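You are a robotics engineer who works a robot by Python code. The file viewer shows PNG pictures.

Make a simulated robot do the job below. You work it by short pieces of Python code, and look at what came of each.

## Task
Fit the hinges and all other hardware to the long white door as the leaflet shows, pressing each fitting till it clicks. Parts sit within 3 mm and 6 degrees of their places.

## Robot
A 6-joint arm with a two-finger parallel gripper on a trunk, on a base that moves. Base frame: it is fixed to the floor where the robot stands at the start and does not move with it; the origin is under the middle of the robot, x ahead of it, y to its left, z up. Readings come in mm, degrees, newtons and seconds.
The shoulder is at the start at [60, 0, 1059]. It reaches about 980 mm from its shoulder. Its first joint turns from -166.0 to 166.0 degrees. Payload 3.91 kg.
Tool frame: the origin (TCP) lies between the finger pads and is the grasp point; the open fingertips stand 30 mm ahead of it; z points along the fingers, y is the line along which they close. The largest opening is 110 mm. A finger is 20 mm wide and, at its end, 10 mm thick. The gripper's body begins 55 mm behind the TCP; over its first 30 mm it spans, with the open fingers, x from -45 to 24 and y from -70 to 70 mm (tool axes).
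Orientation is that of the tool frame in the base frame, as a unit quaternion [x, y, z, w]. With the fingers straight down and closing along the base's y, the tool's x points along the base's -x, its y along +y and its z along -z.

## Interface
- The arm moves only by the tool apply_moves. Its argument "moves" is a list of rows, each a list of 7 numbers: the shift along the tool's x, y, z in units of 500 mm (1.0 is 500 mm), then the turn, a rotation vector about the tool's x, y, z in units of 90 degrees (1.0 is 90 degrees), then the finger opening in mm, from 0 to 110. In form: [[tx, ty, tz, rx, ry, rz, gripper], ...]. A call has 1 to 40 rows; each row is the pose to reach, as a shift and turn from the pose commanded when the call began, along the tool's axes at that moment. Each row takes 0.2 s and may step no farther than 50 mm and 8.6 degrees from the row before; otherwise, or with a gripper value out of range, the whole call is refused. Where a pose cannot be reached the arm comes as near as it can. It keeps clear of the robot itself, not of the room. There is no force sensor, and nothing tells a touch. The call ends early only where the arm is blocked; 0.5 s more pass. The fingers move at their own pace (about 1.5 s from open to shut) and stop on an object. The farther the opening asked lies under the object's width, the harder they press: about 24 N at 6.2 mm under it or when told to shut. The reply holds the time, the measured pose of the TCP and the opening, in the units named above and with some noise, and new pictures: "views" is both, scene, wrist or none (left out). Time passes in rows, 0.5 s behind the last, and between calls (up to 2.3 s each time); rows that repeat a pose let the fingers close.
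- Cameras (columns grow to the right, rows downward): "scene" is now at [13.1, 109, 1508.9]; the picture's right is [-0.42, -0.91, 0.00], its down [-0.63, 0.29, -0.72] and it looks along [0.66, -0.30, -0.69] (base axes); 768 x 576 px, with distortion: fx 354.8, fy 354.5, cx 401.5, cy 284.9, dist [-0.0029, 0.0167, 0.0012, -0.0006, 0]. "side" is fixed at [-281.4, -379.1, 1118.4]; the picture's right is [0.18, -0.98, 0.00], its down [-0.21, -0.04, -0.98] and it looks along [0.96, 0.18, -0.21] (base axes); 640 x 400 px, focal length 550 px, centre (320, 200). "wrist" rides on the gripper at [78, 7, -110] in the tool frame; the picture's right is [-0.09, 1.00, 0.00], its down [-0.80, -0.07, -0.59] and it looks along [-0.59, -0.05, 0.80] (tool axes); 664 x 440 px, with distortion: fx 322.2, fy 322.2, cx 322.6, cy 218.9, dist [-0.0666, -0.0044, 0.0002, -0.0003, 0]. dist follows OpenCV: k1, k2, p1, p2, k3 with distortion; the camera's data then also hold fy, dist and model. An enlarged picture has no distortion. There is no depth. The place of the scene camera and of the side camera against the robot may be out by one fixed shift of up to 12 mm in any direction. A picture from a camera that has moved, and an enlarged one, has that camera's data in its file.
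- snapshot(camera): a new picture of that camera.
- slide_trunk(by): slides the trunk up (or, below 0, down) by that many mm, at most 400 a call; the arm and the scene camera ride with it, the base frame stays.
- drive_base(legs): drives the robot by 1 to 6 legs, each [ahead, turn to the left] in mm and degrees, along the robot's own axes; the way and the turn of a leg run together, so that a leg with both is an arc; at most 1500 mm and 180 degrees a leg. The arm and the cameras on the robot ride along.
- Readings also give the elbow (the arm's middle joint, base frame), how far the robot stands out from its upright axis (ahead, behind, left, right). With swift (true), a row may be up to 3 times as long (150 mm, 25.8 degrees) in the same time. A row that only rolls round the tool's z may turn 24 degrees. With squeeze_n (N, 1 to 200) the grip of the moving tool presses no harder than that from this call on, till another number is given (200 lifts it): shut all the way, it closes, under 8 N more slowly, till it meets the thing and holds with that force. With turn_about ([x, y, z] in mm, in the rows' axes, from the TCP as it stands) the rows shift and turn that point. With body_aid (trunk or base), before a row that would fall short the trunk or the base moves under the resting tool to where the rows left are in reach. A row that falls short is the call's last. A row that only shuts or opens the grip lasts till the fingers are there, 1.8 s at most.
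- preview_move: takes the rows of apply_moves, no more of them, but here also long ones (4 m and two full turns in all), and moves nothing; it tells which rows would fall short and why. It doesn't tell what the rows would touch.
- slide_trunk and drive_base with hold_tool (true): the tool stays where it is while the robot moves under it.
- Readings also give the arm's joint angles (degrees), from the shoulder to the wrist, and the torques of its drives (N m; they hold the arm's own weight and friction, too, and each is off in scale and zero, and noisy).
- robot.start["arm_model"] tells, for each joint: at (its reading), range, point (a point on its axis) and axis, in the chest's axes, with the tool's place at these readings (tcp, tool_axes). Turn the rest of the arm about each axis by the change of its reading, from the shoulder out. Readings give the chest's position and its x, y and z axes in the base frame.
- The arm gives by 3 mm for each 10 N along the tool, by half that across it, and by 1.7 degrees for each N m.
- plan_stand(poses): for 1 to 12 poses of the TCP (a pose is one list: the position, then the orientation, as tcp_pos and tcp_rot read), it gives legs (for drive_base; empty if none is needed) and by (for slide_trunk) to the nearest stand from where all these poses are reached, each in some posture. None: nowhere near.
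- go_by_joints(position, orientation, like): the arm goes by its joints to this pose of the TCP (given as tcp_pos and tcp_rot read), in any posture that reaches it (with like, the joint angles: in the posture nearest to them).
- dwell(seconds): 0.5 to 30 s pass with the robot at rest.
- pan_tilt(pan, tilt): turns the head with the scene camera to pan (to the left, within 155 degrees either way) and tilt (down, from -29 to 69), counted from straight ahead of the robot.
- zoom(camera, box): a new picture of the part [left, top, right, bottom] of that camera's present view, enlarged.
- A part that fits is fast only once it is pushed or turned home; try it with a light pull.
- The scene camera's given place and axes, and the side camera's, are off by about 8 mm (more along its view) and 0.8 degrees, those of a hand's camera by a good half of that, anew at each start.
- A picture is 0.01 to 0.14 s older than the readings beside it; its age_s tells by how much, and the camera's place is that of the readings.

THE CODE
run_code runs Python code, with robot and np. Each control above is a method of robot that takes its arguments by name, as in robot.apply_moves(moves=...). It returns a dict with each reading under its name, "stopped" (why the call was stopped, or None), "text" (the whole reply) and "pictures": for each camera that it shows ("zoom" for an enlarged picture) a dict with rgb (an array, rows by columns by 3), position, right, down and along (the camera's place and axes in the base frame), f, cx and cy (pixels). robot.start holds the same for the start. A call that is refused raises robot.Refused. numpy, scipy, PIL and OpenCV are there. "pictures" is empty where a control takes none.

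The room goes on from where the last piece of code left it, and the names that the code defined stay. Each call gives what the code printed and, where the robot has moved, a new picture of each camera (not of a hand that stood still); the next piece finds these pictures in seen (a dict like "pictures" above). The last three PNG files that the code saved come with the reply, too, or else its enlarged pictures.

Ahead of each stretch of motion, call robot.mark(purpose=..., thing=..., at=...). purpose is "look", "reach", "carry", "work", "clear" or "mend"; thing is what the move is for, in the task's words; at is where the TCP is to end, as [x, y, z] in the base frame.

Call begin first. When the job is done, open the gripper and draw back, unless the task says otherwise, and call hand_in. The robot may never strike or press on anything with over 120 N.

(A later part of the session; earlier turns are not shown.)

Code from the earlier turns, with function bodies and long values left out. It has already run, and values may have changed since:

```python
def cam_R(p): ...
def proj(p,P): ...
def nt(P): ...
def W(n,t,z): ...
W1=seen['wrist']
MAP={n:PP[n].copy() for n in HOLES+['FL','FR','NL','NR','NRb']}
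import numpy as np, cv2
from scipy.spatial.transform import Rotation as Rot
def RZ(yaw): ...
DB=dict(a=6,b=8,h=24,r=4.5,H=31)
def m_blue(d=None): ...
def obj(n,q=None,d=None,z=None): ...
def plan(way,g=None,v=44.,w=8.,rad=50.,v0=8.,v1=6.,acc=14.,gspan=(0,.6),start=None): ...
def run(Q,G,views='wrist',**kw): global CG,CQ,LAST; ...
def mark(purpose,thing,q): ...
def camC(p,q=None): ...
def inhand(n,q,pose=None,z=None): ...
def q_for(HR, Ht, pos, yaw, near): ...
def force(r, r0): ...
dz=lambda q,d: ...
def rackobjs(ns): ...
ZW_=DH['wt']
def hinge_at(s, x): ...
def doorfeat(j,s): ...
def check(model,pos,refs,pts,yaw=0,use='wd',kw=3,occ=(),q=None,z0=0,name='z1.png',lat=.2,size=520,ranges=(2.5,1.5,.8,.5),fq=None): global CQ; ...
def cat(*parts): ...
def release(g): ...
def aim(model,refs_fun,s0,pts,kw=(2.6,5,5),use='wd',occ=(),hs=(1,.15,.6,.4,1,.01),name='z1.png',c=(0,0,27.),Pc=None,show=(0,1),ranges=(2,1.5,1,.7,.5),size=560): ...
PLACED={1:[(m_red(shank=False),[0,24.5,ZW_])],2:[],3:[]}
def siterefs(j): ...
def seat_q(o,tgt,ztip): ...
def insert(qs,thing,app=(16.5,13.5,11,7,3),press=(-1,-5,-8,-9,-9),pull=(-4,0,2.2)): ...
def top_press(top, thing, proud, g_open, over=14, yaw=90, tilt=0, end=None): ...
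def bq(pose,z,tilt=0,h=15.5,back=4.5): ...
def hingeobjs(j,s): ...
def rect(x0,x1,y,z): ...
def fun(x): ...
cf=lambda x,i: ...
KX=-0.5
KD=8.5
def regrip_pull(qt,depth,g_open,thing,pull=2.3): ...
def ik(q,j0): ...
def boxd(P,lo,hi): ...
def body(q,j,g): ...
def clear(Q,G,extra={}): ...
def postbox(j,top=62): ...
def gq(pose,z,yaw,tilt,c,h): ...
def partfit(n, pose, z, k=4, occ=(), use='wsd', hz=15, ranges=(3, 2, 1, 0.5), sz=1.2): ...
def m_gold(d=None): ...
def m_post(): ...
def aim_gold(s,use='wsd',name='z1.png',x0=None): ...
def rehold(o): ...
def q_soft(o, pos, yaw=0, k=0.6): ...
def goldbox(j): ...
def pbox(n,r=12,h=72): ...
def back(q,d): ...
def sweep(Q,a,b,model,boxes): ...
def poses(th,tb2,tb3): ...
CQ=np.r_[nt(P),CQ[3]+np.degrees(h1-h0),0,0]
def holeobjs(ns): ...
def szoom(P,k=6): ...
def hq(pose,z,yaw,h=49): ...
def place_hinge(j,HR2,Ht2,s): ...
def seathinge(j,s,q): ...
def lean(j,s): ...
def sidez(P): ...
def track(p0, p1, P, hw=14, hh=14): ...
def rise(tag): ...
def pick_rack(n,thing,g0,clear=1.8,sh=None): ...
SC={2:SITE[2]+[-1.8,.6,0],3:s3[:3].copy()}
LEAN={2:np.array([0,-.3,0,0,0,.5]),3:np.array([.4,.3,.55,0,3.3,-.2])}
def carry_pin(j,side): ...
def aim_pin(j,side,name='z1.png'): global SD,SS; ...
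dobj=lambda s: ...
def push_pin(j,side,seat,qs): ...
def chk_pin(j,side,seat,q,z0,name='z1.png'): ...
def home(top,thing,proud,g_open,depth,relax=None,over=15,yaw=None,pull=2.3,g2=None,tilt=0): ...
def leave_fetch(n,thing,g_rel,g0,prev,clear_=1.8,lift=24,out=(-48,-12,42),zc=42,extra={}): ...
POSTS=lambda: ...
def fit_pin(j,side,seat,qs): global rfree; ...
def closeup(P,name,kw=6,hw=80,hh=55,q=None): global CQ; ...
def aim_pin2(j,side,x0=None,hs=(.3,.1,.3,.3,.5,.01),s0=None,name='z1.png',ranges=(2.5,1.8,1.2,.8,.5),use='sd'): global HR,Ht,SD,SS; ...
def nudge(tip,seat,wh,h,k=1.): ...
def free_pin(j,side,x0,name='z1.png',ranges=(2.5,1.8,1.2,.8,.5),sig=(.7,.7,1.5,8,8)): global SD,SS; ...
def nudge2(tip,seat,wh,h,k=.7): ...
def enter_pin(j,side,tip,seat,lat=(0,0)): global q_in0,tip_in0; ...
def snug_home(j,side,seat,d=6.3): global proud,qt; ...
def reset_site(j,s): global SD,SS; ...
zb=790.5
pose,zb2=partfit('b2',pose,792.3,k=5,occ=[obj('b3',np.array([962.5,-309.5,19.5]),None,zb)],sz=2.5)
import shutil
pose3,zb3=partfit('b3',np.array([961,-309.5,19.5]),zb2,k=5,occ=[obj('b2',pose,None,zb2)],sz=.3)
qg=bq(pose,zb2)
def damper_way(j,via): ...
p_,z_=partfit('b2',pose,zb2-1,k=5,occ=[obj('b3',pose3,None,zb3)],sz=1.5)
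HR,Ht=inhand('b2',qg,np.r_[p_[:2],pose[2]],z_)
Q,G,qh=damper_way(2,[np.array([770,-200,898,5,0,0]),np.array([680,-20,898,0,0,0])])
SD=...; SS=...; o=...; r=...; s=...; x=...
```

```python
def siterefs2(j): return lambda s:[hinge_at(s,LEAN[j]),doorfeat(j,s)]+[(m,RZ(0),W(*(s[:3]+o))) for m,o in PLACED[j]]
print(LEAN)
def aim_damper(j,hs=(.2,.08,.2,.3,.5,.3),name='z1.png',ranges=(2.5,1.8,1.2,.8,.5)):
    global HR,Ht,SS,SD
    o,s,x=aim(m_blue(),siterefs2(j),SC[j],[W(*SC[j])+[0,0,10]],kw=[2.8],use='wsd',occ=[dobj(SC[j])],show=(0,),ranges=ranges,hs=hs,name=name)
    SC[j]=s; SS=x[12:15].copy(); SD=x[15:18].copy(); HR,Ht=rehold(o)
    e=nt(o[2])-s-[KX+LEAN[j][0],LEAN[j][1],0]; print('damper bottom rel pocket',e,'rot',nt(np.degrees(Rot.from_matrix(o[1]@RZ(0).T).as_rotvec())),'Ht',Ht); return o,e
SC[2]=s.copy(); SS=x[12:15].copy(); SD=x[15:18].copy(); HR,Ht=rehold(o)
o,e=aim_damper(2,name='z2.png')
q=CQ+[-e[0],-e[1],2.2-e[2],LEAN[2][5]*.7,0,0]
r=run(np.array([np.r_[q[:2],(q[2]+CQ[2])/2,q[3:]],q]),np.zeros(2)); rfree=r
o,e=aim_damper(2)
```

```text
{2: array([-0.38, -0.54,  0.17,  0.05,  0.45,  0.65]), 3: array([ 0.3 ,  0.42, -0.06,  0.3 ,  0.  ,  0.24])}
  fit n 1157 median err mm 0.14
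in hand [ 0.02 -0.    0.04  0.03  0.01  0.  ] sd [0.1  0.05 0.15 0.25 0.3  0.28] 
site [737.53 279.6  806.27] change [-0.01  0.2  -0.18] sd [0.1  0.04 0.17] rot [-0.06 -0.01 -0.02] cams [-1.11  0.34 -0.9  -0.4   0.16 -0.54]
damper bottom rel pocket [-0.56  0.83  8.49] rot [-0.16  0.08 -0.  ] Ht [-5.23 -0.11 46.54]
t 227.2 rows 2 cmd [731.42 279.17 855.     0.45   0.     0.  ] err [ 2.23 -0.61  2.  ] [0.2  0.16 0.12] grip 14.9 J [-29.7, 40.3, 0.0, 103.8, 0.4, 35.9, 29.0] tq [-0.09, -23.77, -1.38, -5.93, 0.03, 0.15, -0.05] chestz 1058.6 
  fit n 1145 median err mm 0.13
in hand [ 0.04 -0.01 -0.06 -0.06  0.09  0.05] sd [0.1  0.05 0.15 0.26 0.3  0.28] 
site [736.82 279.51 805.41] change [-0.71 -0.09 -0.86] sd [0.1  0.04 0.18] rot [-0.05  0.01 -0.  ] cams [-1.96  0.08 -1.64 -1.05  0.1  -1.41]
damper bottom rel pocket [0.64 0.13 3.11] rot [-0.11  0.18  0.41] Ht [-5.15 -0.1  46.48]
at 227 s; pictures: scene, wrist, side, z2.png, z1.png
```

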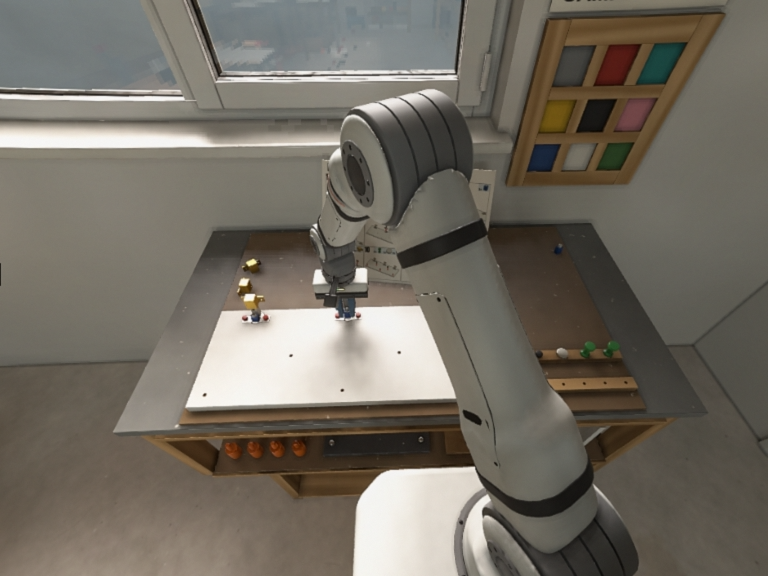

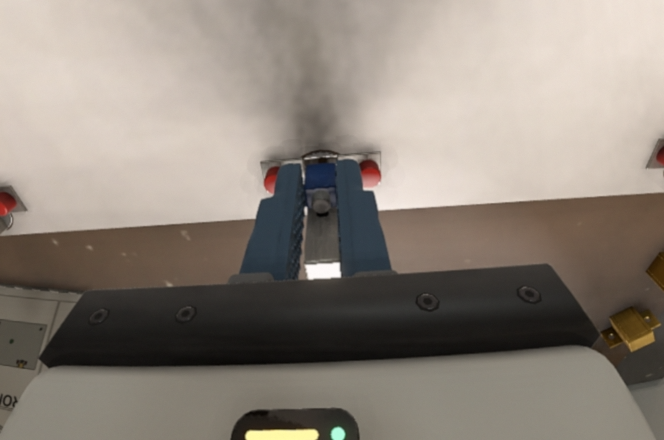

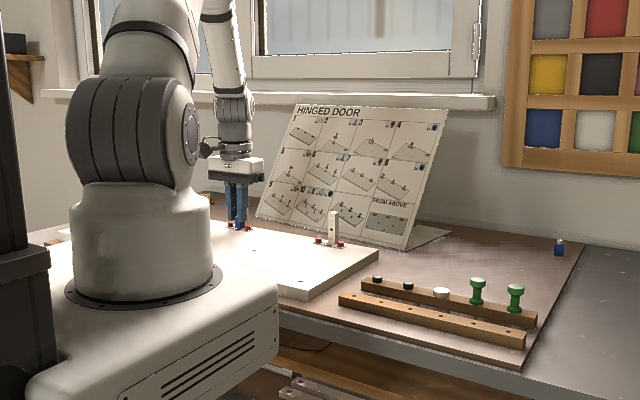

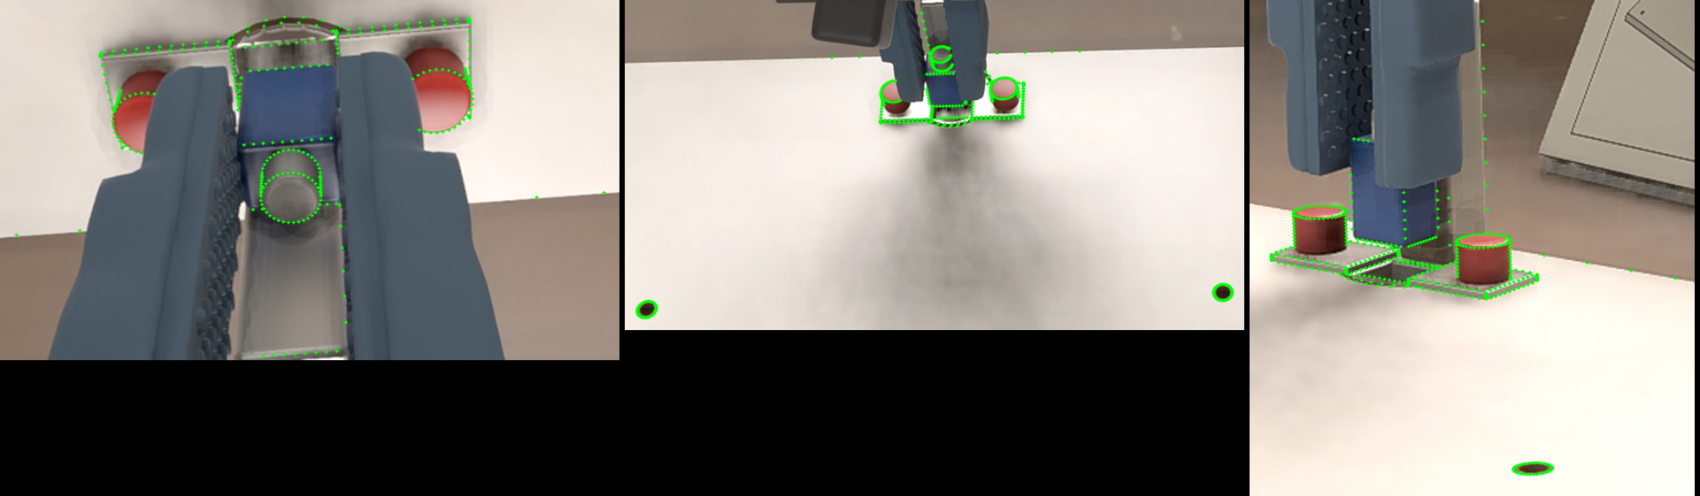

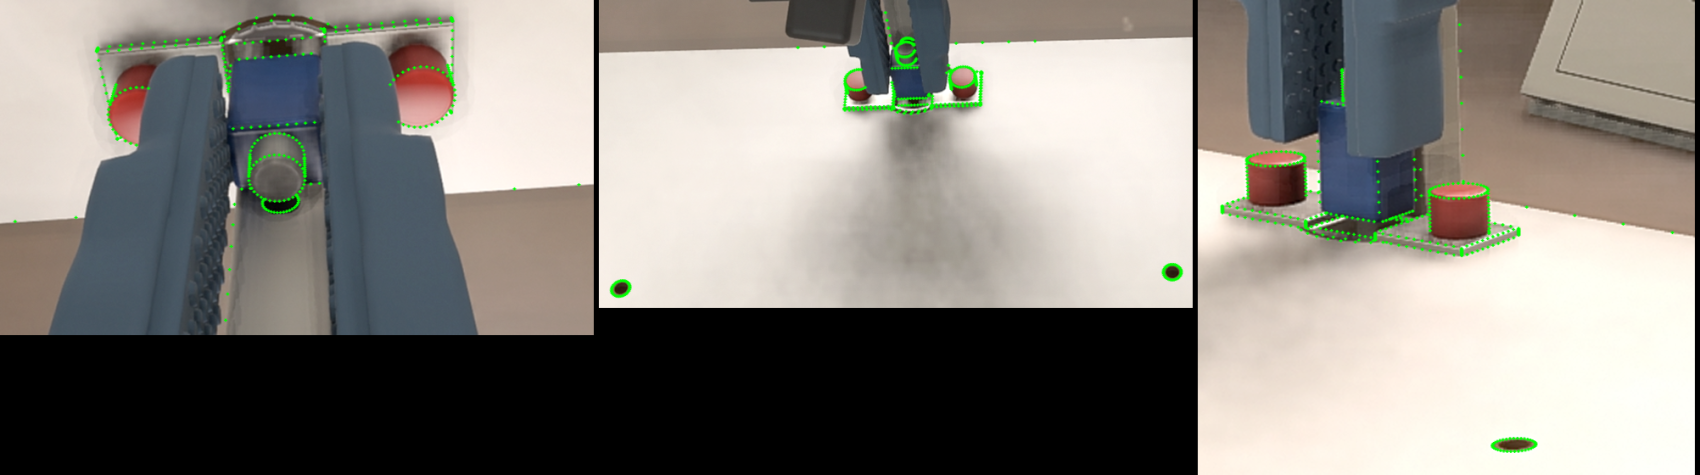

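```python
site_free=SC[2].copy(); e0=e.copy()
dzz=e[2]+(Ht[2]-30)-11.6
q=CQ+[-e[0]*.8,-e[1]*.8,-dzz,0,0,0]; mark('carry','blue damper',q)
Q=[np.r_[q[:2],CQ[2]-2.2,q[3:]],np.r_[q[:2],CQ[2]-5,q[3:]],q]
r=run(np.array(Q),np.zeros(3)); print('force',force(r,rfree))
o,e=aim_damper(2,hs=(.2,.08,1,.3,.8,.3))
```

```text
t 228.1 rows 3 cmd [730.91 279.06 847.01   0.45   0.     0.  ] err [ 0.88 -0.7   2.19] [0.07 0.25 0.12] grip 14.9 J [-29.8, 41.1, 0.0, 103.8, 0.4, 35.1, 29.1] tq [0.55, -22.94, -0.99, -6.02, 0.1, 0.05, 0.07] chestz 1058.6 
force [ 1.6 -0.4]
  fit n 991 median err mm 0.13
in hand [ 0.08  0.03 -0.11  0.05  0.13 -0.02] sd [0.15 0.05 0.24 0.27 0.66 0.29] 
site [736.9  279.62 805.71] change [0.08 0.11 0.3 ] sd [0.13 0.05 0.21] rot [-0.08  0.01 -0.  ] cams [-1.76  0.24 -1.44 -1.02  0.11 -1.05]
damper bottom rel pocket [-0.08 -0.07 -5.09] rot [-0.17  0.3   0.42] Ht [-5.03 -0.09 46.38]
at 228 s; pictures: scene, wrist, side, z1.png
```

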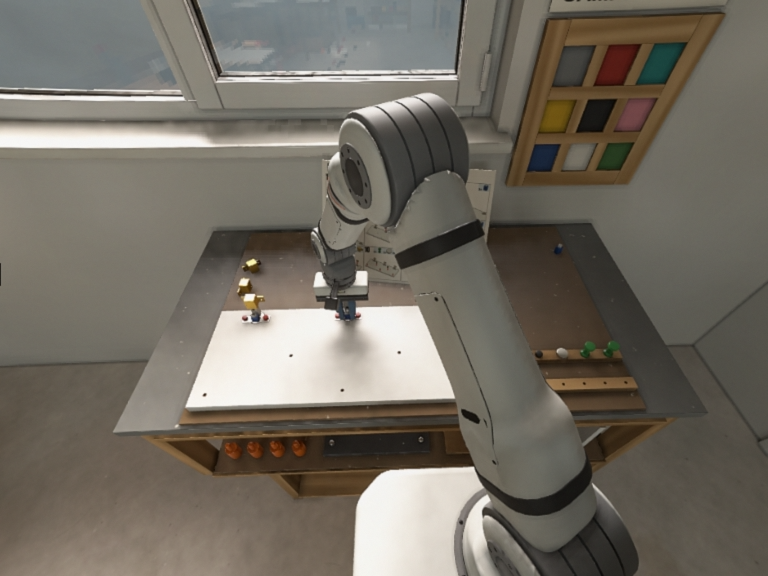

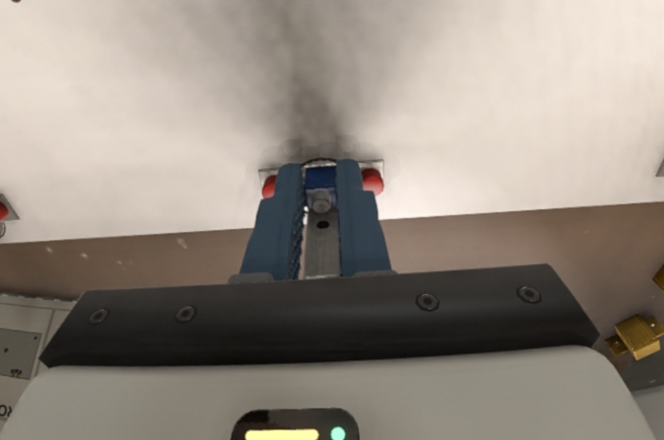

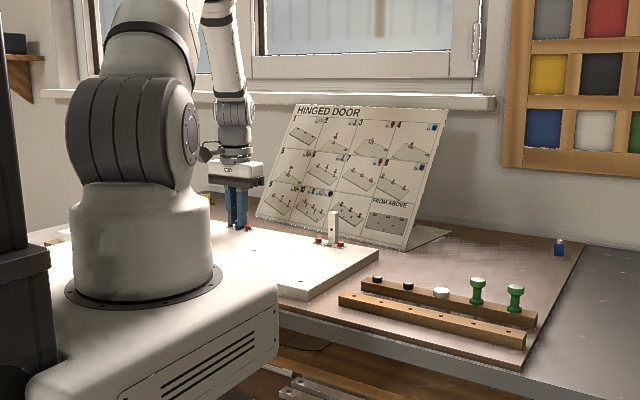

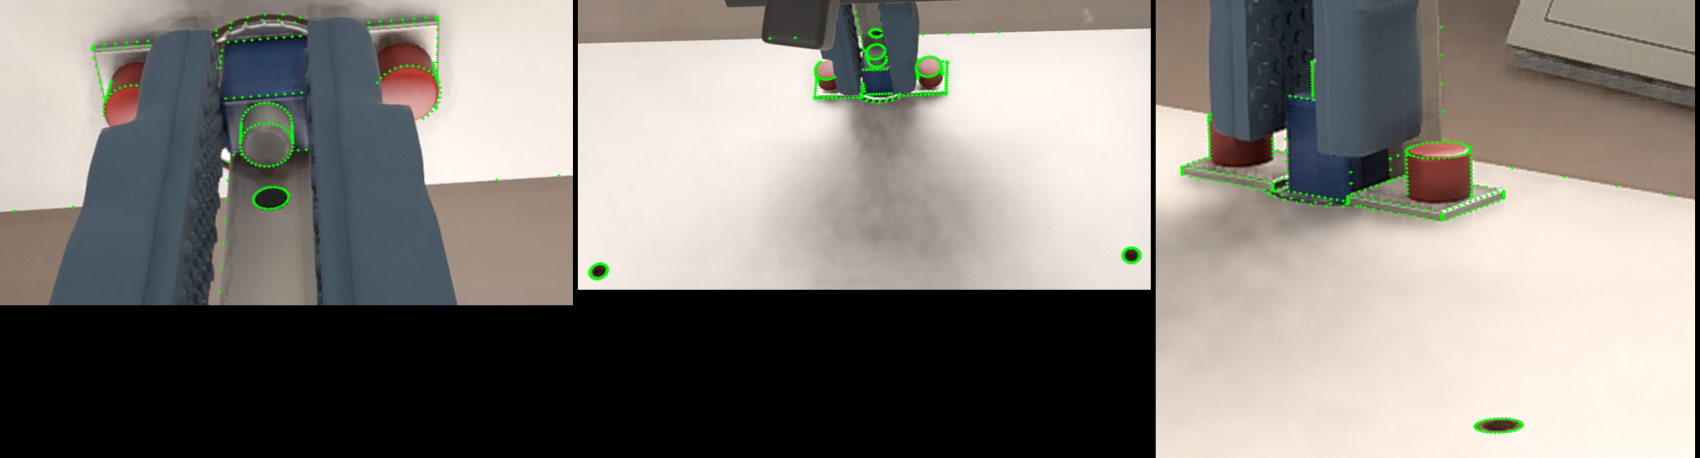

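```python
seat=SC[2]+[KX+LEAN[2][0],LEAN[2][1],-KD]
qt=home(seat+[-4.5,0,DB['H']],'blue damper',3.5,22,5.3,relax=dz(CQ,.6),over=14,yaw=0)
x=check(m_blue(),seat,siterefs2(2)(SC[2]),[W(*SC[2])+[0,0,8]],q=qt,occ=[dobj(SC[2])],use='wsd',kw=2.8,ranges=(3,2,1.3,.8,.5))
```

```text
t 231.5 rows 11 cmd [731.52 279.08 843.31   0.     0.     0.  ] err [ 0.46 -0.64 17.09] [ 0.31 -0.41 -0.12] grip 0.1 J [-29.8, 40.2, 0.0, 103.6, 0.2, 35.8, 29.7] tq [0.04, -6.62, -1.13, -0.76, 0.01, -0.93, 0.14] chestz 1059.2 
force [31.9 20.6]
  fit n 1048 median err mm 0.13
part off [ 0.03  0.06 -0.14] sd z 0.19 rot [ 0.06  0.26 -0.18] hand shift [0.47 0.09 1.21] [ 0.   -0.06 -0.07]
at 232 s; pictures: scene, wrist, side, z1.png
```

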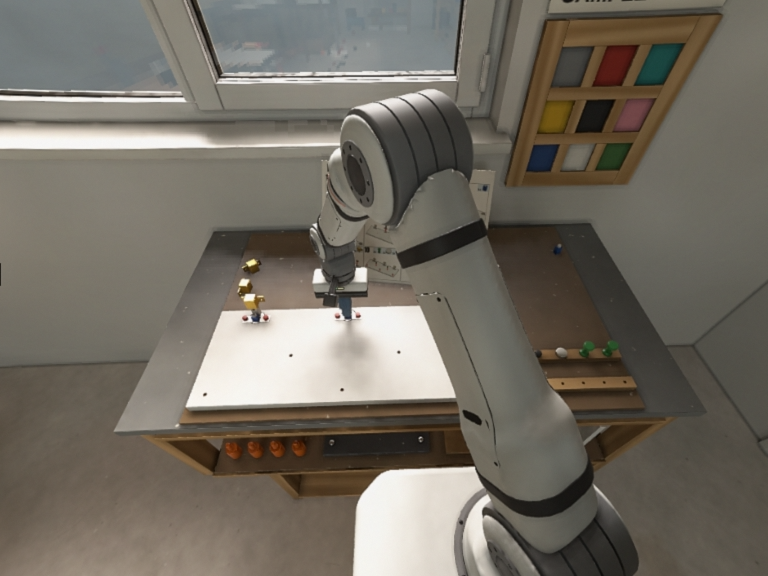

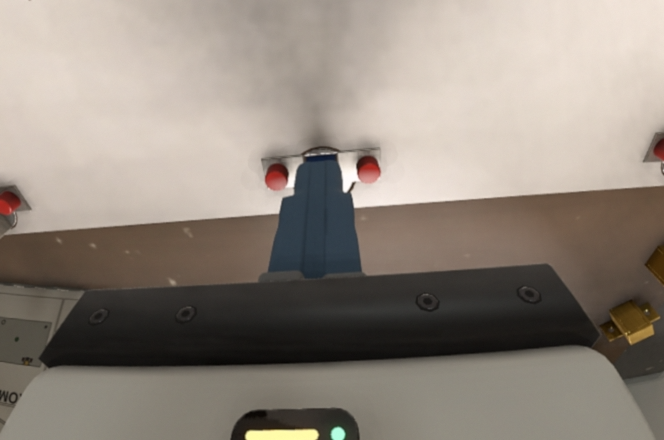

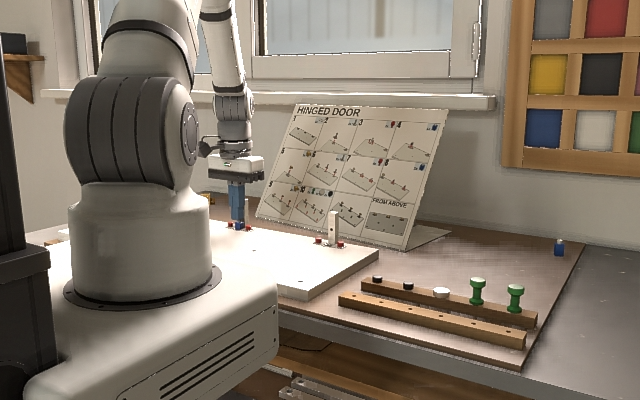

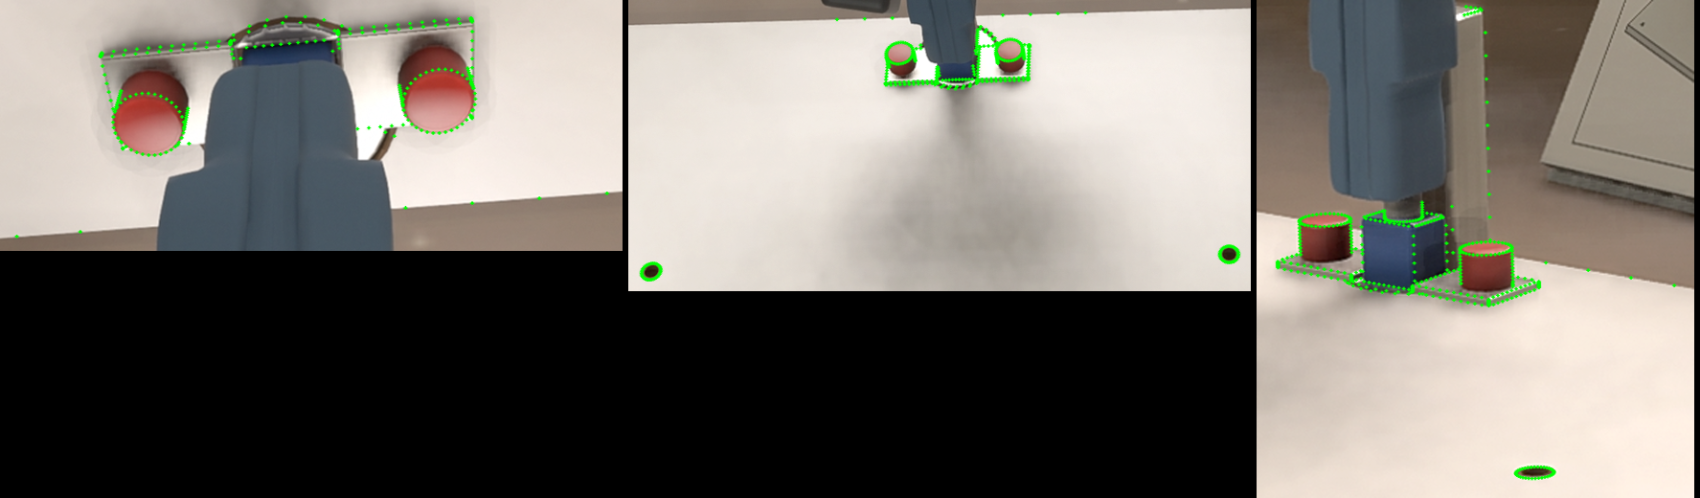

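```python
r=regrip_pull(qt,5.3,16,'blue damper'); print(force(r,rfree),r['gripper_width'])
x=check(m_blue(),seat,siterefs2(2)(SC[2]),[W(*SC[2])+[0,0,8]],occ=[dobj(SC[2])],use='wsd',kw=2.8,ranges=(3,2,1.3,.8,.5))
qg=bq(pose3+[.5,.1,0],zb3-.8,tilt=0)
def away_way(via,qh):
    return [CQ+[-6,0,10,0,0,0],CQ+[-45,-10,36,0,0,0]]+via+[dz(qh,26)+[-25,8,0,0,0,0],qh]
for tl in (0,4):
    qg=bq(pose3+[.5,.1,0],zb3-.8,tilt=tl)
    Q,G=plan(away_way([np.array([680,-20,895,3,0,0]),np.array([780,-225,895,10,tl/2,0])],dz(qg,22))+[qg],27,rad=[6,40,80,80,25,8],v1=3,acc=12); J=clear(Q,G,POSTS())
```

```text
t 233.7 rows 6 cmd [731.52 279.08 854.31   0.     0.     0.  ] err [ 2.   -0.47  0.59] [ 0.09  0.13 -0.01] grip 7.4 J [-29.7, 40.5, 0.0, 103.8, 0.3, 35.7, 29.6] tq [-0.33, -25.76, -0.83, -7.02, 0.01, 0.41, 0.07] chestz 1057.3 
[-3.7 -4.4] 7.4
  fit n 1015 median err mm 0.13
part off [ 0.12  0.05 -0.65] sd z 0.22 rot [ 0.02  0.87 -0.09] hand shift [ 0.62  0.13 -2.26] [ 0.13 -0.2  -0.05]
21 rows {'leaf': (108, 'finger', 11), 'sill': (139, 'wrist', 19), 'wall': (76, 'wrist', 20), 'door': (-2, 'finger', 20), 'p1': (149, 'hand', 0), 'p2': (13, 'finger', 0), 'p3': (52, 'finger', 6)} 
Jmin [-30.81  25.08   0.    31.35   0.    28.87 -42.65] Jmax [ 25.37  76.27   0.   126.05   0.01  72.98  30.89] max step [ 5.94  8.09  0.   15.66  0.    7.64  6.63]
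21 rows {'leaf': (108, 'finger', 11), 'sill': (151, 'wrist', 19), 'wall': (91, 'wrist', 19), 'door': (-2, 'finger', 20), 'p1': (149, 'hand', 0), 'p2': (13, 'finger', 0), 'p3': (52, 'finger', 6)} 
Jmin [-30.81  25.07   0.    39.78   0.01  28.83 -44.74] Jmax [ 26.23  72.29   0.   126.07   3.07  65.68  30.89] max step [ 5.93  7.28  0.   14.08  0.43  6.54  6.67]
at 234 s; pictures: scene, wrist, side, z1.png
```

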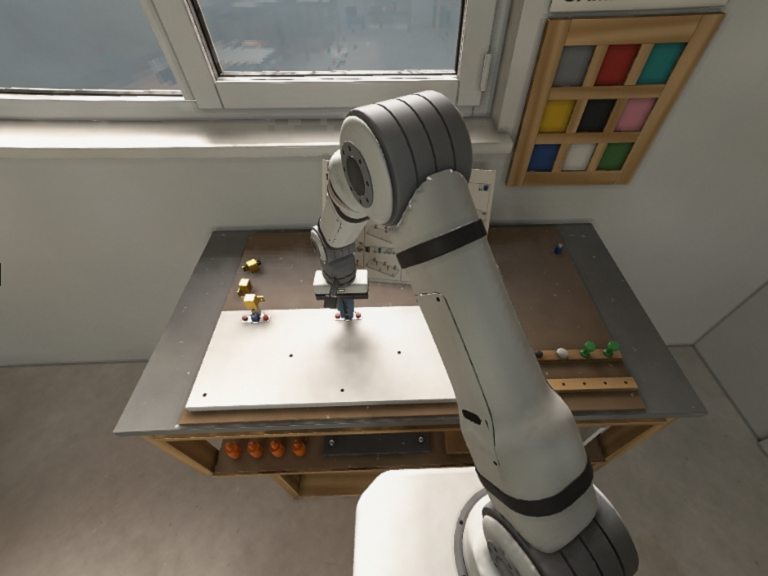

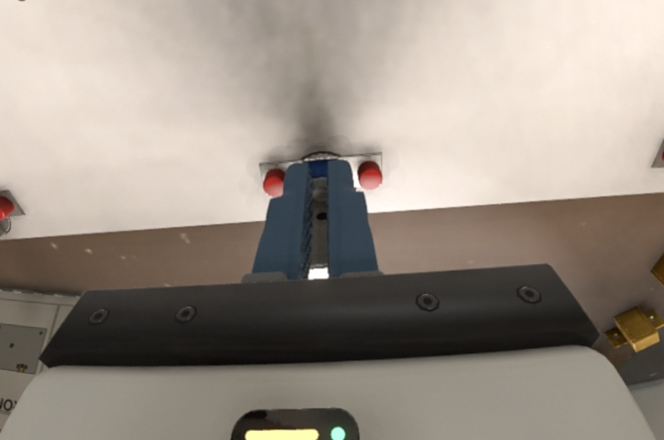

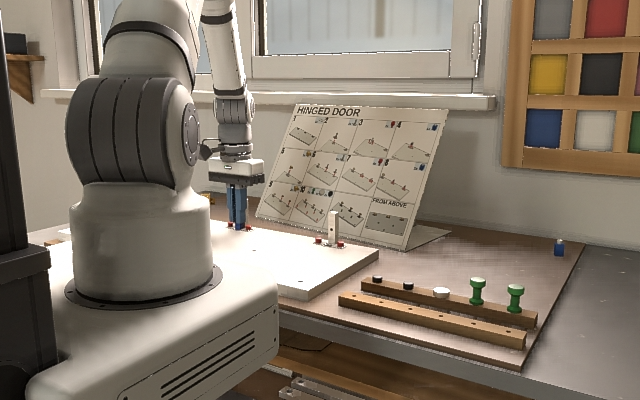

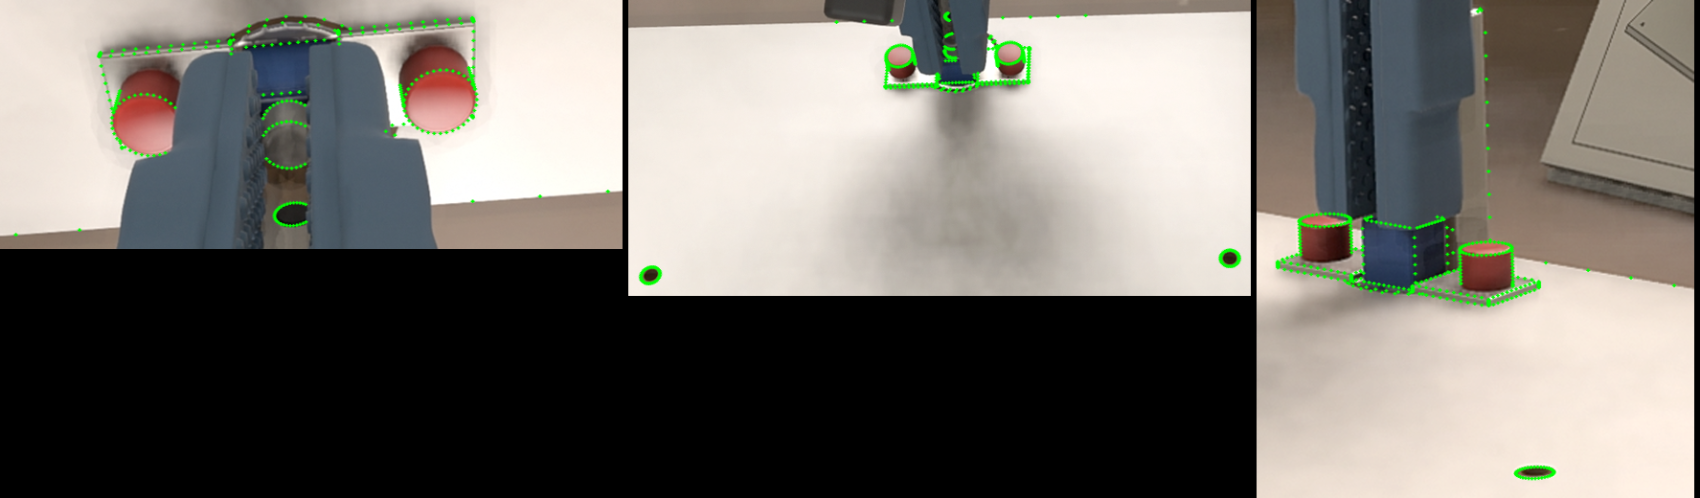

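```python
PLACED[2].append((m_blue(),[KX+LEAN[2][0],LEAN[2][1],-KD]))
mark('clear','blue damper',CQ+[-45,-10,36,0,0,0]); release(16)
mark('reach','blue damper',qg)
r=run(Q,G)
p_,z_=partfit('b3',pose3+[.5,.1,0],zb3-.8,k=5,sz=1.5)
print(inhand('b3',qg,p_,z_)[1])
```

```text
t 234.5 rows 1 cmd [731.52 279.08 854.31   0.     0.     0.  ] err [ 1.7  -1.34  1.69] [0.2  0.16 0.01] grip 15.4 J [-29.7, 40.4, 0.0, 103.7, 0.3, 35.9, 29.6] tq [-0.6, -22.84, -1.55, -6.31, 0.07, 0.12, 0.05] chestz 1057.5 
t 239.2 rows 21 cmd [ 955.28 -310.98  835.86   17.53    4.      0.  ] err [ 1.1  -3.06 -0.26] [-0.02  0.1   0.13] grip 26.4 J [26.0, 72.3, 0.0, 39.7, 3.0, 65.1, -44.7] tq [-0.49, -31.38, -1.14, -8.16, 0.07, 0.01, 0.15] chestz 1057.4 
  fit n 344 median err mm 0.1
b3 [ 961.67 -309.32   17.9   789.62] change [ 0.1  -0.33  0.37 -0.81] sd [0.36 0.09 0.59 0.52] fixed cams [-2.63  0.69  1.43]
[-3.35 -0.34 46.59]
at 239 s; pictures: scene, wrist, side, z1.png
```

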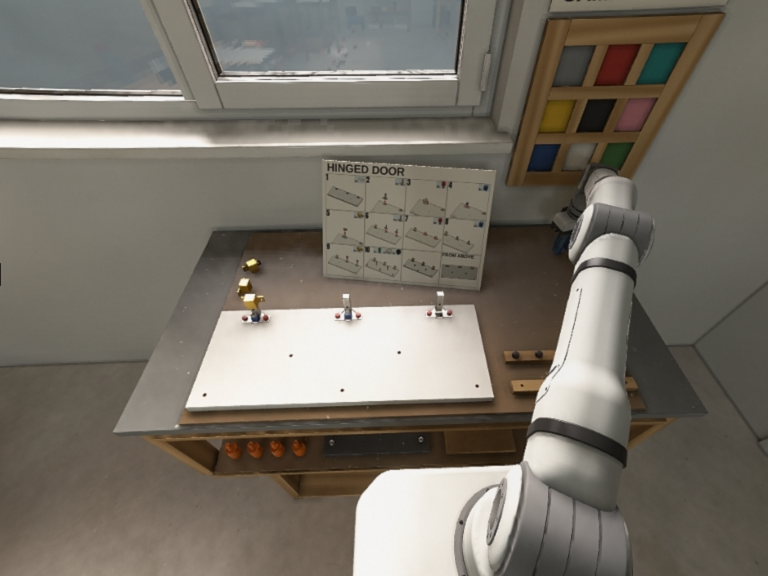

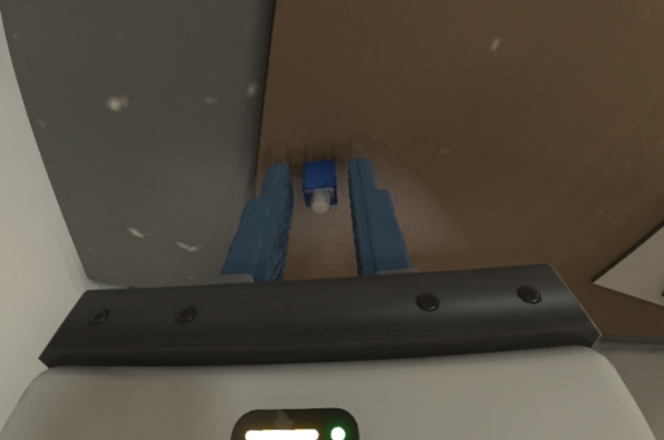

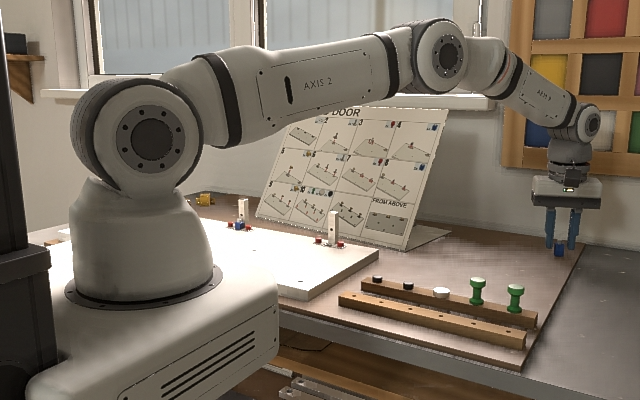

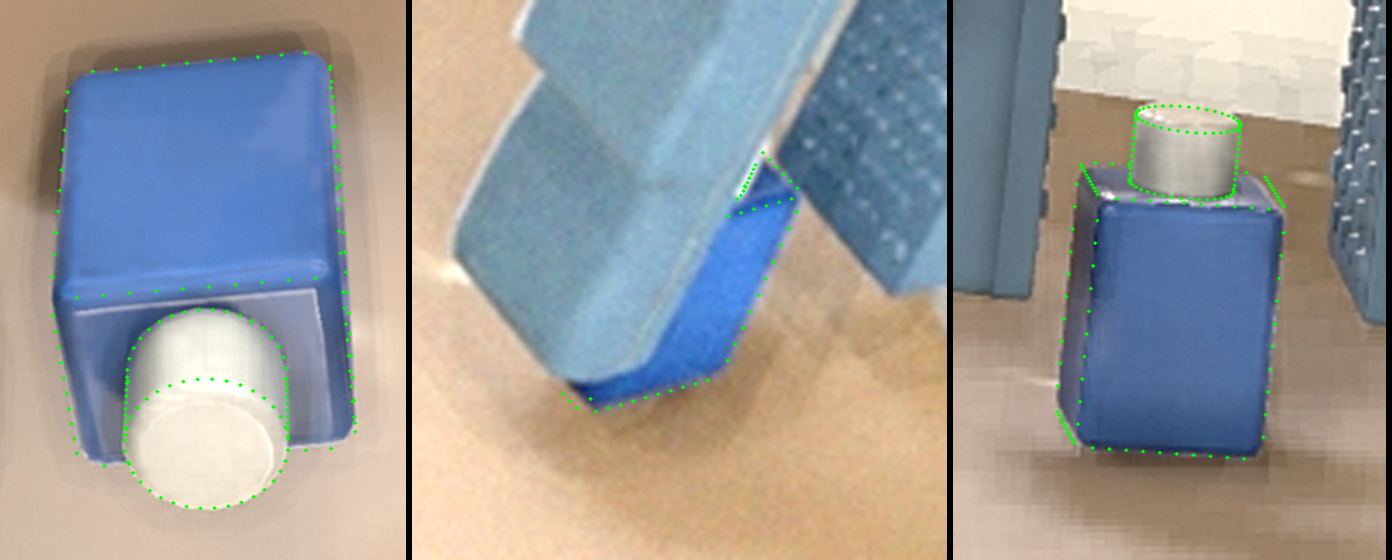

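```python
r=run(np.array([CQ]),np.zeros(1),views='none'); print(r['gripper_width'])
HR,Ht=inhand('b3',qg,np.r_[p_[:2],qg[3]],z_); Ht[1]=-.1
SC[3]=np.array([737.2,59.3,806.0])
Q,G,qh=damper_way(3,[np.array([770,-190,898,6,4,0])])
J=clear(Q,G,POSTS()); print(qh)
mark('carry','blue damper',dz(qh,-13))
if 14<r['gripper_width']<16.5:
    r=run(Q,G); rfree=r
    SS=np.zeros(3); SD=np.zeros(3)
    o,e=aim_damper(3,hs=(1,.15,.6,.4,1,.3),ranges=(3,2,1.5,1,.7,.5))
```

```text
t 240.0 rows 1 cmd [ 955.28 -310.98  835.86   17.53    4.      0.  ] err [ 1.68 -3.16 -0.66] [-0.02  0.1   0.13] grip 15.1 J [26.0, 72.5, 0.0, 39.5, 3.0, 65.2, -44.7] tq [-0.27, -31.81, -1.5, -8.96, 0.09, 0.12, -0.02] chestz 1057.4 
15.1
17 rows {'leaf': (94, 'finger', 10), 'sill': (151, 'wrist', 0), 'wall': (91, 'wrist', 0), 'door': (5, 'finger', 0), 'p1': (363, 'hand', 16), 'p2': (147, 'hand', 16), 'p3': (3, 'finger', 16)} 
Jmin [ -5.93  25.93   0.    39.86  -1.04  23.54 -44.76] Jmax [ 26.1   71.68   0.   126.17   3.26  66.21   6.94] max step [ 5.38  7.24  0.   13.59  1.04  6.46  7.28]
[729.81  59.4  861.04   0.     4.     0.  ]
t 244.0 rows 17 cmd [729.81  59.4  861.04   0.     4.     0.  ] err [ 0.63 -1.92  1.06] [ 0.05  0.04 -0.12] grip 15.1 J [-5.8, 32.3, 0.0, 120.1, -1.0, 23.7, 6.9] tq [-0.11, -20.61, -1.12, -5.11, -0.03, 0.01, 0.16] chestz 1057.4 
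  fit n 1176 median err mm 0.14
in hand [-0.35  0.13  0.28 -0.11  0.76  0.  ] sd [0.17 0.06 0.25 0.28 0.39 0.29] 
site [736.33  60.7  807.37] change [-0.87  1.4   1.37] sd [0.12 0.04 0.21] rot [-0.    0.04  0.02] cams [-1.64  1.51 -0.5  -1.44  1.56  0.29]
damper bottom rel pocket [ 0.38 -1.65  7.11] rot [0.11 0.76 0.  ] Ht [-3.44  0.07 46.91]
at 244 s; pictures: scene, wrist, side, z1.png
```

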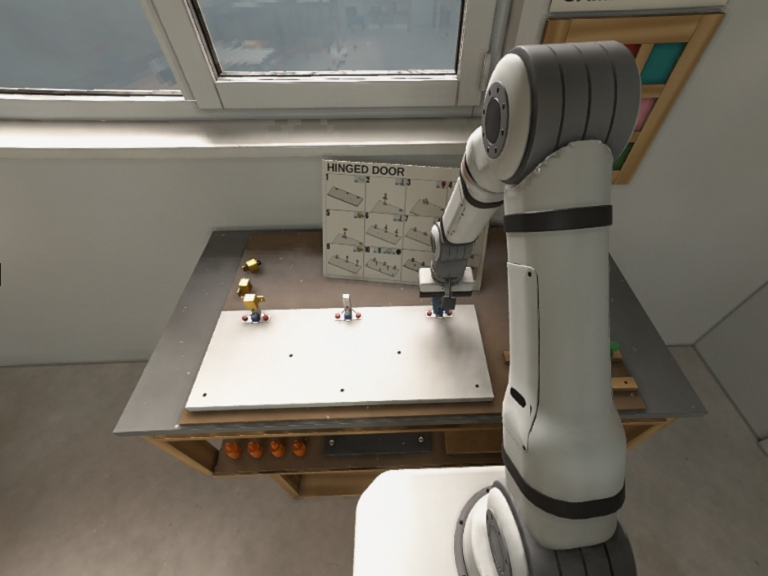

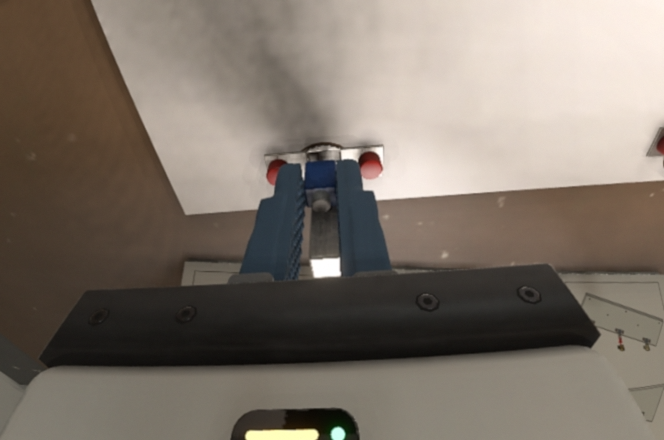

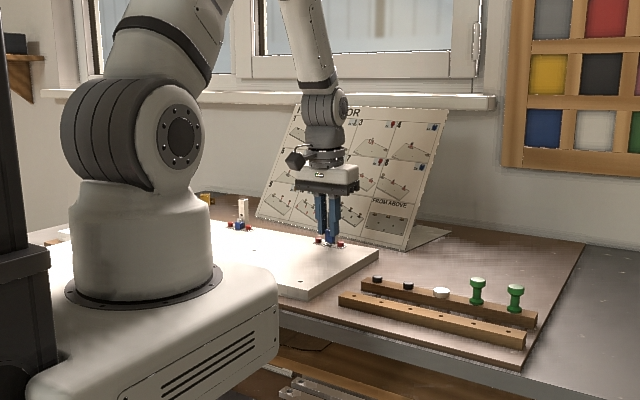

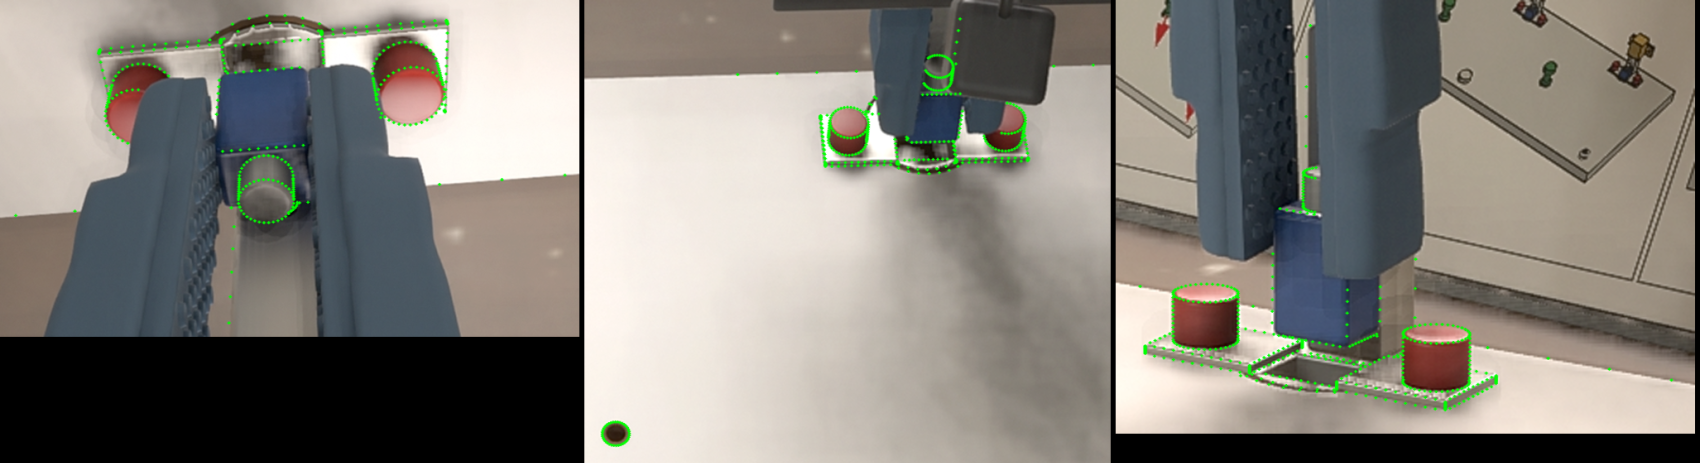

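```python
q=CQ+[-e[0]-.2,-e[1],2.0-e[2],0,0,0]
r=run(np.array([np.r_[q[:2],(q[2]+CQ[2])/2,q[3:]],q]),np.zeros(2)); rfree=r
o,e=aim_damper(3,name='z2.png')
if abs(e[0])<.9 and abs(e[1])<.45:
    dzz=e[2]+(Ht[2]-30)-11.6
    q=CQ+[-e[0]*.8,-e[1]*.8,-dzz,0,0,0]; mark('carry','blue damper',q)
    Q=[np.r_[q[:2],CQ[2]-2.2,q[3:]],np.r_[q[:2],CQ[2]-5,q[3:]],q]
    r=run(np.array(Q),np.zeros(3)); print('force',force(r,rfree))
    o,e=aim_damper(3,hs=(.2,.08,1,.3,.8,.3))
```

```text
t 244.7 rows 2 cmd [729.23  61.05 855.93   0.     4.     0.  ] err [ 1.53 -1.93  0.77] [ 0.06  0.04 -0.23] grip 15.1 J [-6.1, 32.8, 0.0, 120.2, -1.1, 23.1, 7.4] tq [0.12, -19.97, -0.9, -5.48, 0.19, 0.04, -0.04] chestz 1057.4 
  fit n 1164 median err mm 0.14
in hand [ 0.03 -0.02 -0.07 -0.07  0.2   0.05] sd [0.1  0.05 0.15 0.25 0.31 0.28] 
site [736.55  59.86 805.97] change [ 0.22 -0.84 -1.4 ] sd [0.1  0.04 0.17] rot [-0.08  0.05  0.01] cams [-1.67  0.89 -1.86 -1.22  0.72 -1.12]
damper bottom rel pocket [-0.52  0.84  3.45] rot [ 0.19  0.95 -0.04] Ht [-3.34  0.07 46.86]
at 245 s; pictures: scene, wrist, side, z2.png
```

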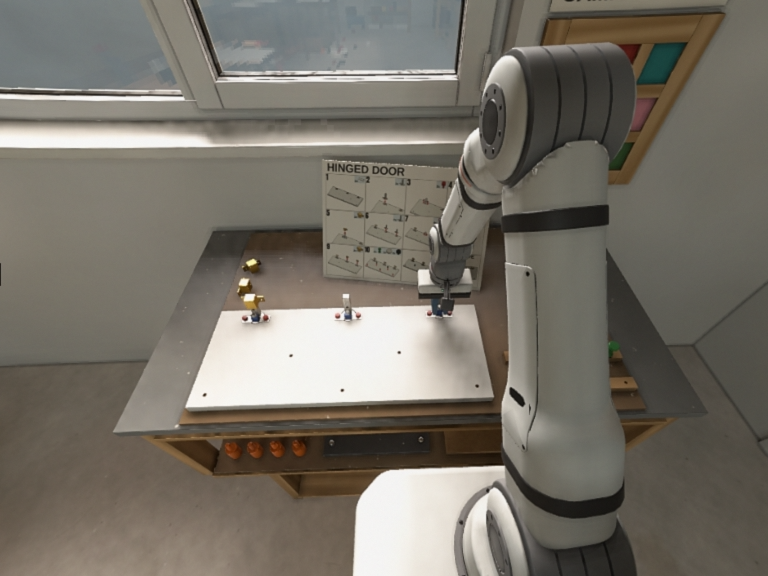

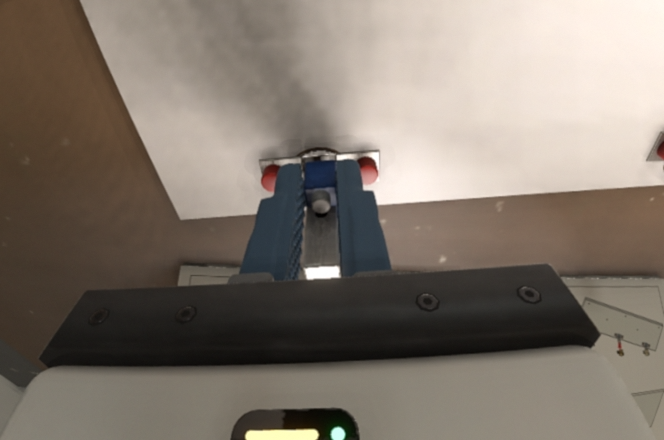

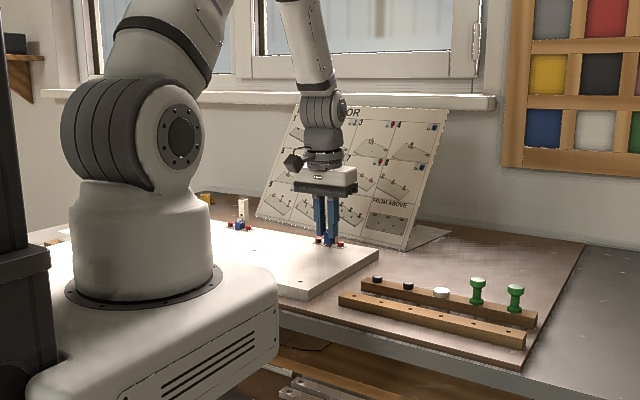

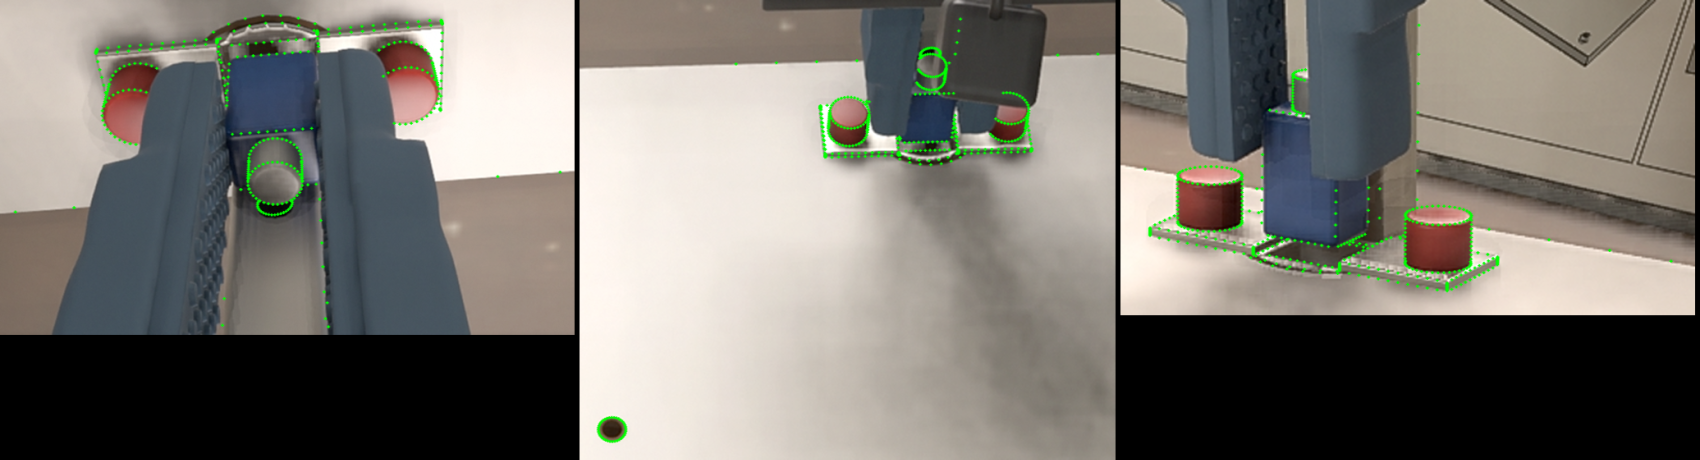

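```python
q=CQ+[.3,-.65,-2.3,0,0,0]
r=run(np.array([q]),np.zeros(1)); rfree=r
o,e=aim_damper(3,name='z2.png')
if abs(e[0])<.9 and abs(e[1])<.45:
    dzz=e[2]+(Ht[2]-30)-11.9
    q=CQ+[-e[0]*.6,-e[1]*.6,-dzz,0,0,0]; mark('carry','blue damper',q)
    Q=[np.r_[q[:2],CQ[2]-2.5,q[3:]],q]
    r=run(np.array(Q),np.zeros(2)); print('force',force(r,rfree))
    o,e=aim_damper(3,hs=(.2,.08,1,.3,.8,.3))
```

```text
t 245.2 rows 1 cmd [729.53  60.4  853.63   0.     4.     0.  ] err [ 1.05 -1.36  1.27] [ 0.05  0.04 -0.01] grip 15.1 J [-6.0, 33.1, 0.0, 120.1, -1.1, 22.8, 7.2] tq [-0.61, -20.43, -0.7, -4.85, 0.05, 0.07, 0.06] chestz 1057.4 
  fit n 1129 median err mm 0.15
in hand [-0.02 -0.    0.01  0.11  0.12 -0.01] sd [0.11 0.05 0.15 0.25 0.31 0.28] 
site [736.47  60.05 805.97] change [-0.08  0.19 -0.  ] sd [0.1  0.04 0.17] rot [-0.06  0.12  0.04] cams [-1.51  0.9  -2.3  -1.45  0.81 -1.05]
damper bottom rel pocket [-0.16 -0.04  1.14] rot [ 0.07  1.07 -0.05] Ht [-3.32  0.03 46.88]
t 245.9 rows 2 cmd [729.62  60.43 847.52   0.     4.     0.  ] err [ 1.48 -1.07  1.48] [ 0.05  0.04 -0.01] grip 15.1 J [-6.0, 34.0, 0.0, 120.1, -1.1, 22.0, 7.3] tq [-0.29, -20.37, -0.83, -5.44, -0.03, 0.08, 0.08] chestz 1057.4 
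force [ 0.1 -2.8]
  fit n 969 median err mm 0.15
in hand [ 0.05 -0.   -0.04 -0.01  0.33  0.03] sd [0.15 0.05 0.23 0.26 0.67 0.29] 
site [736.48  60.17 806.42] change [0.02 0.12 0.45] sd [0.12 0.05 0.19] rot [-0.04  0.13  0.05] cams [-1.24  0.96 -2.03 -1.38  0.95 -0.64]
damper bottom rel pocket [-0.24 -0.14 -5.42] rot [ 0.08  1.4  -0.07] Ht [-3.16  0.03 46.85]
at 246 s; pictures: scene, wrist, side, z2.png, z1.png
```

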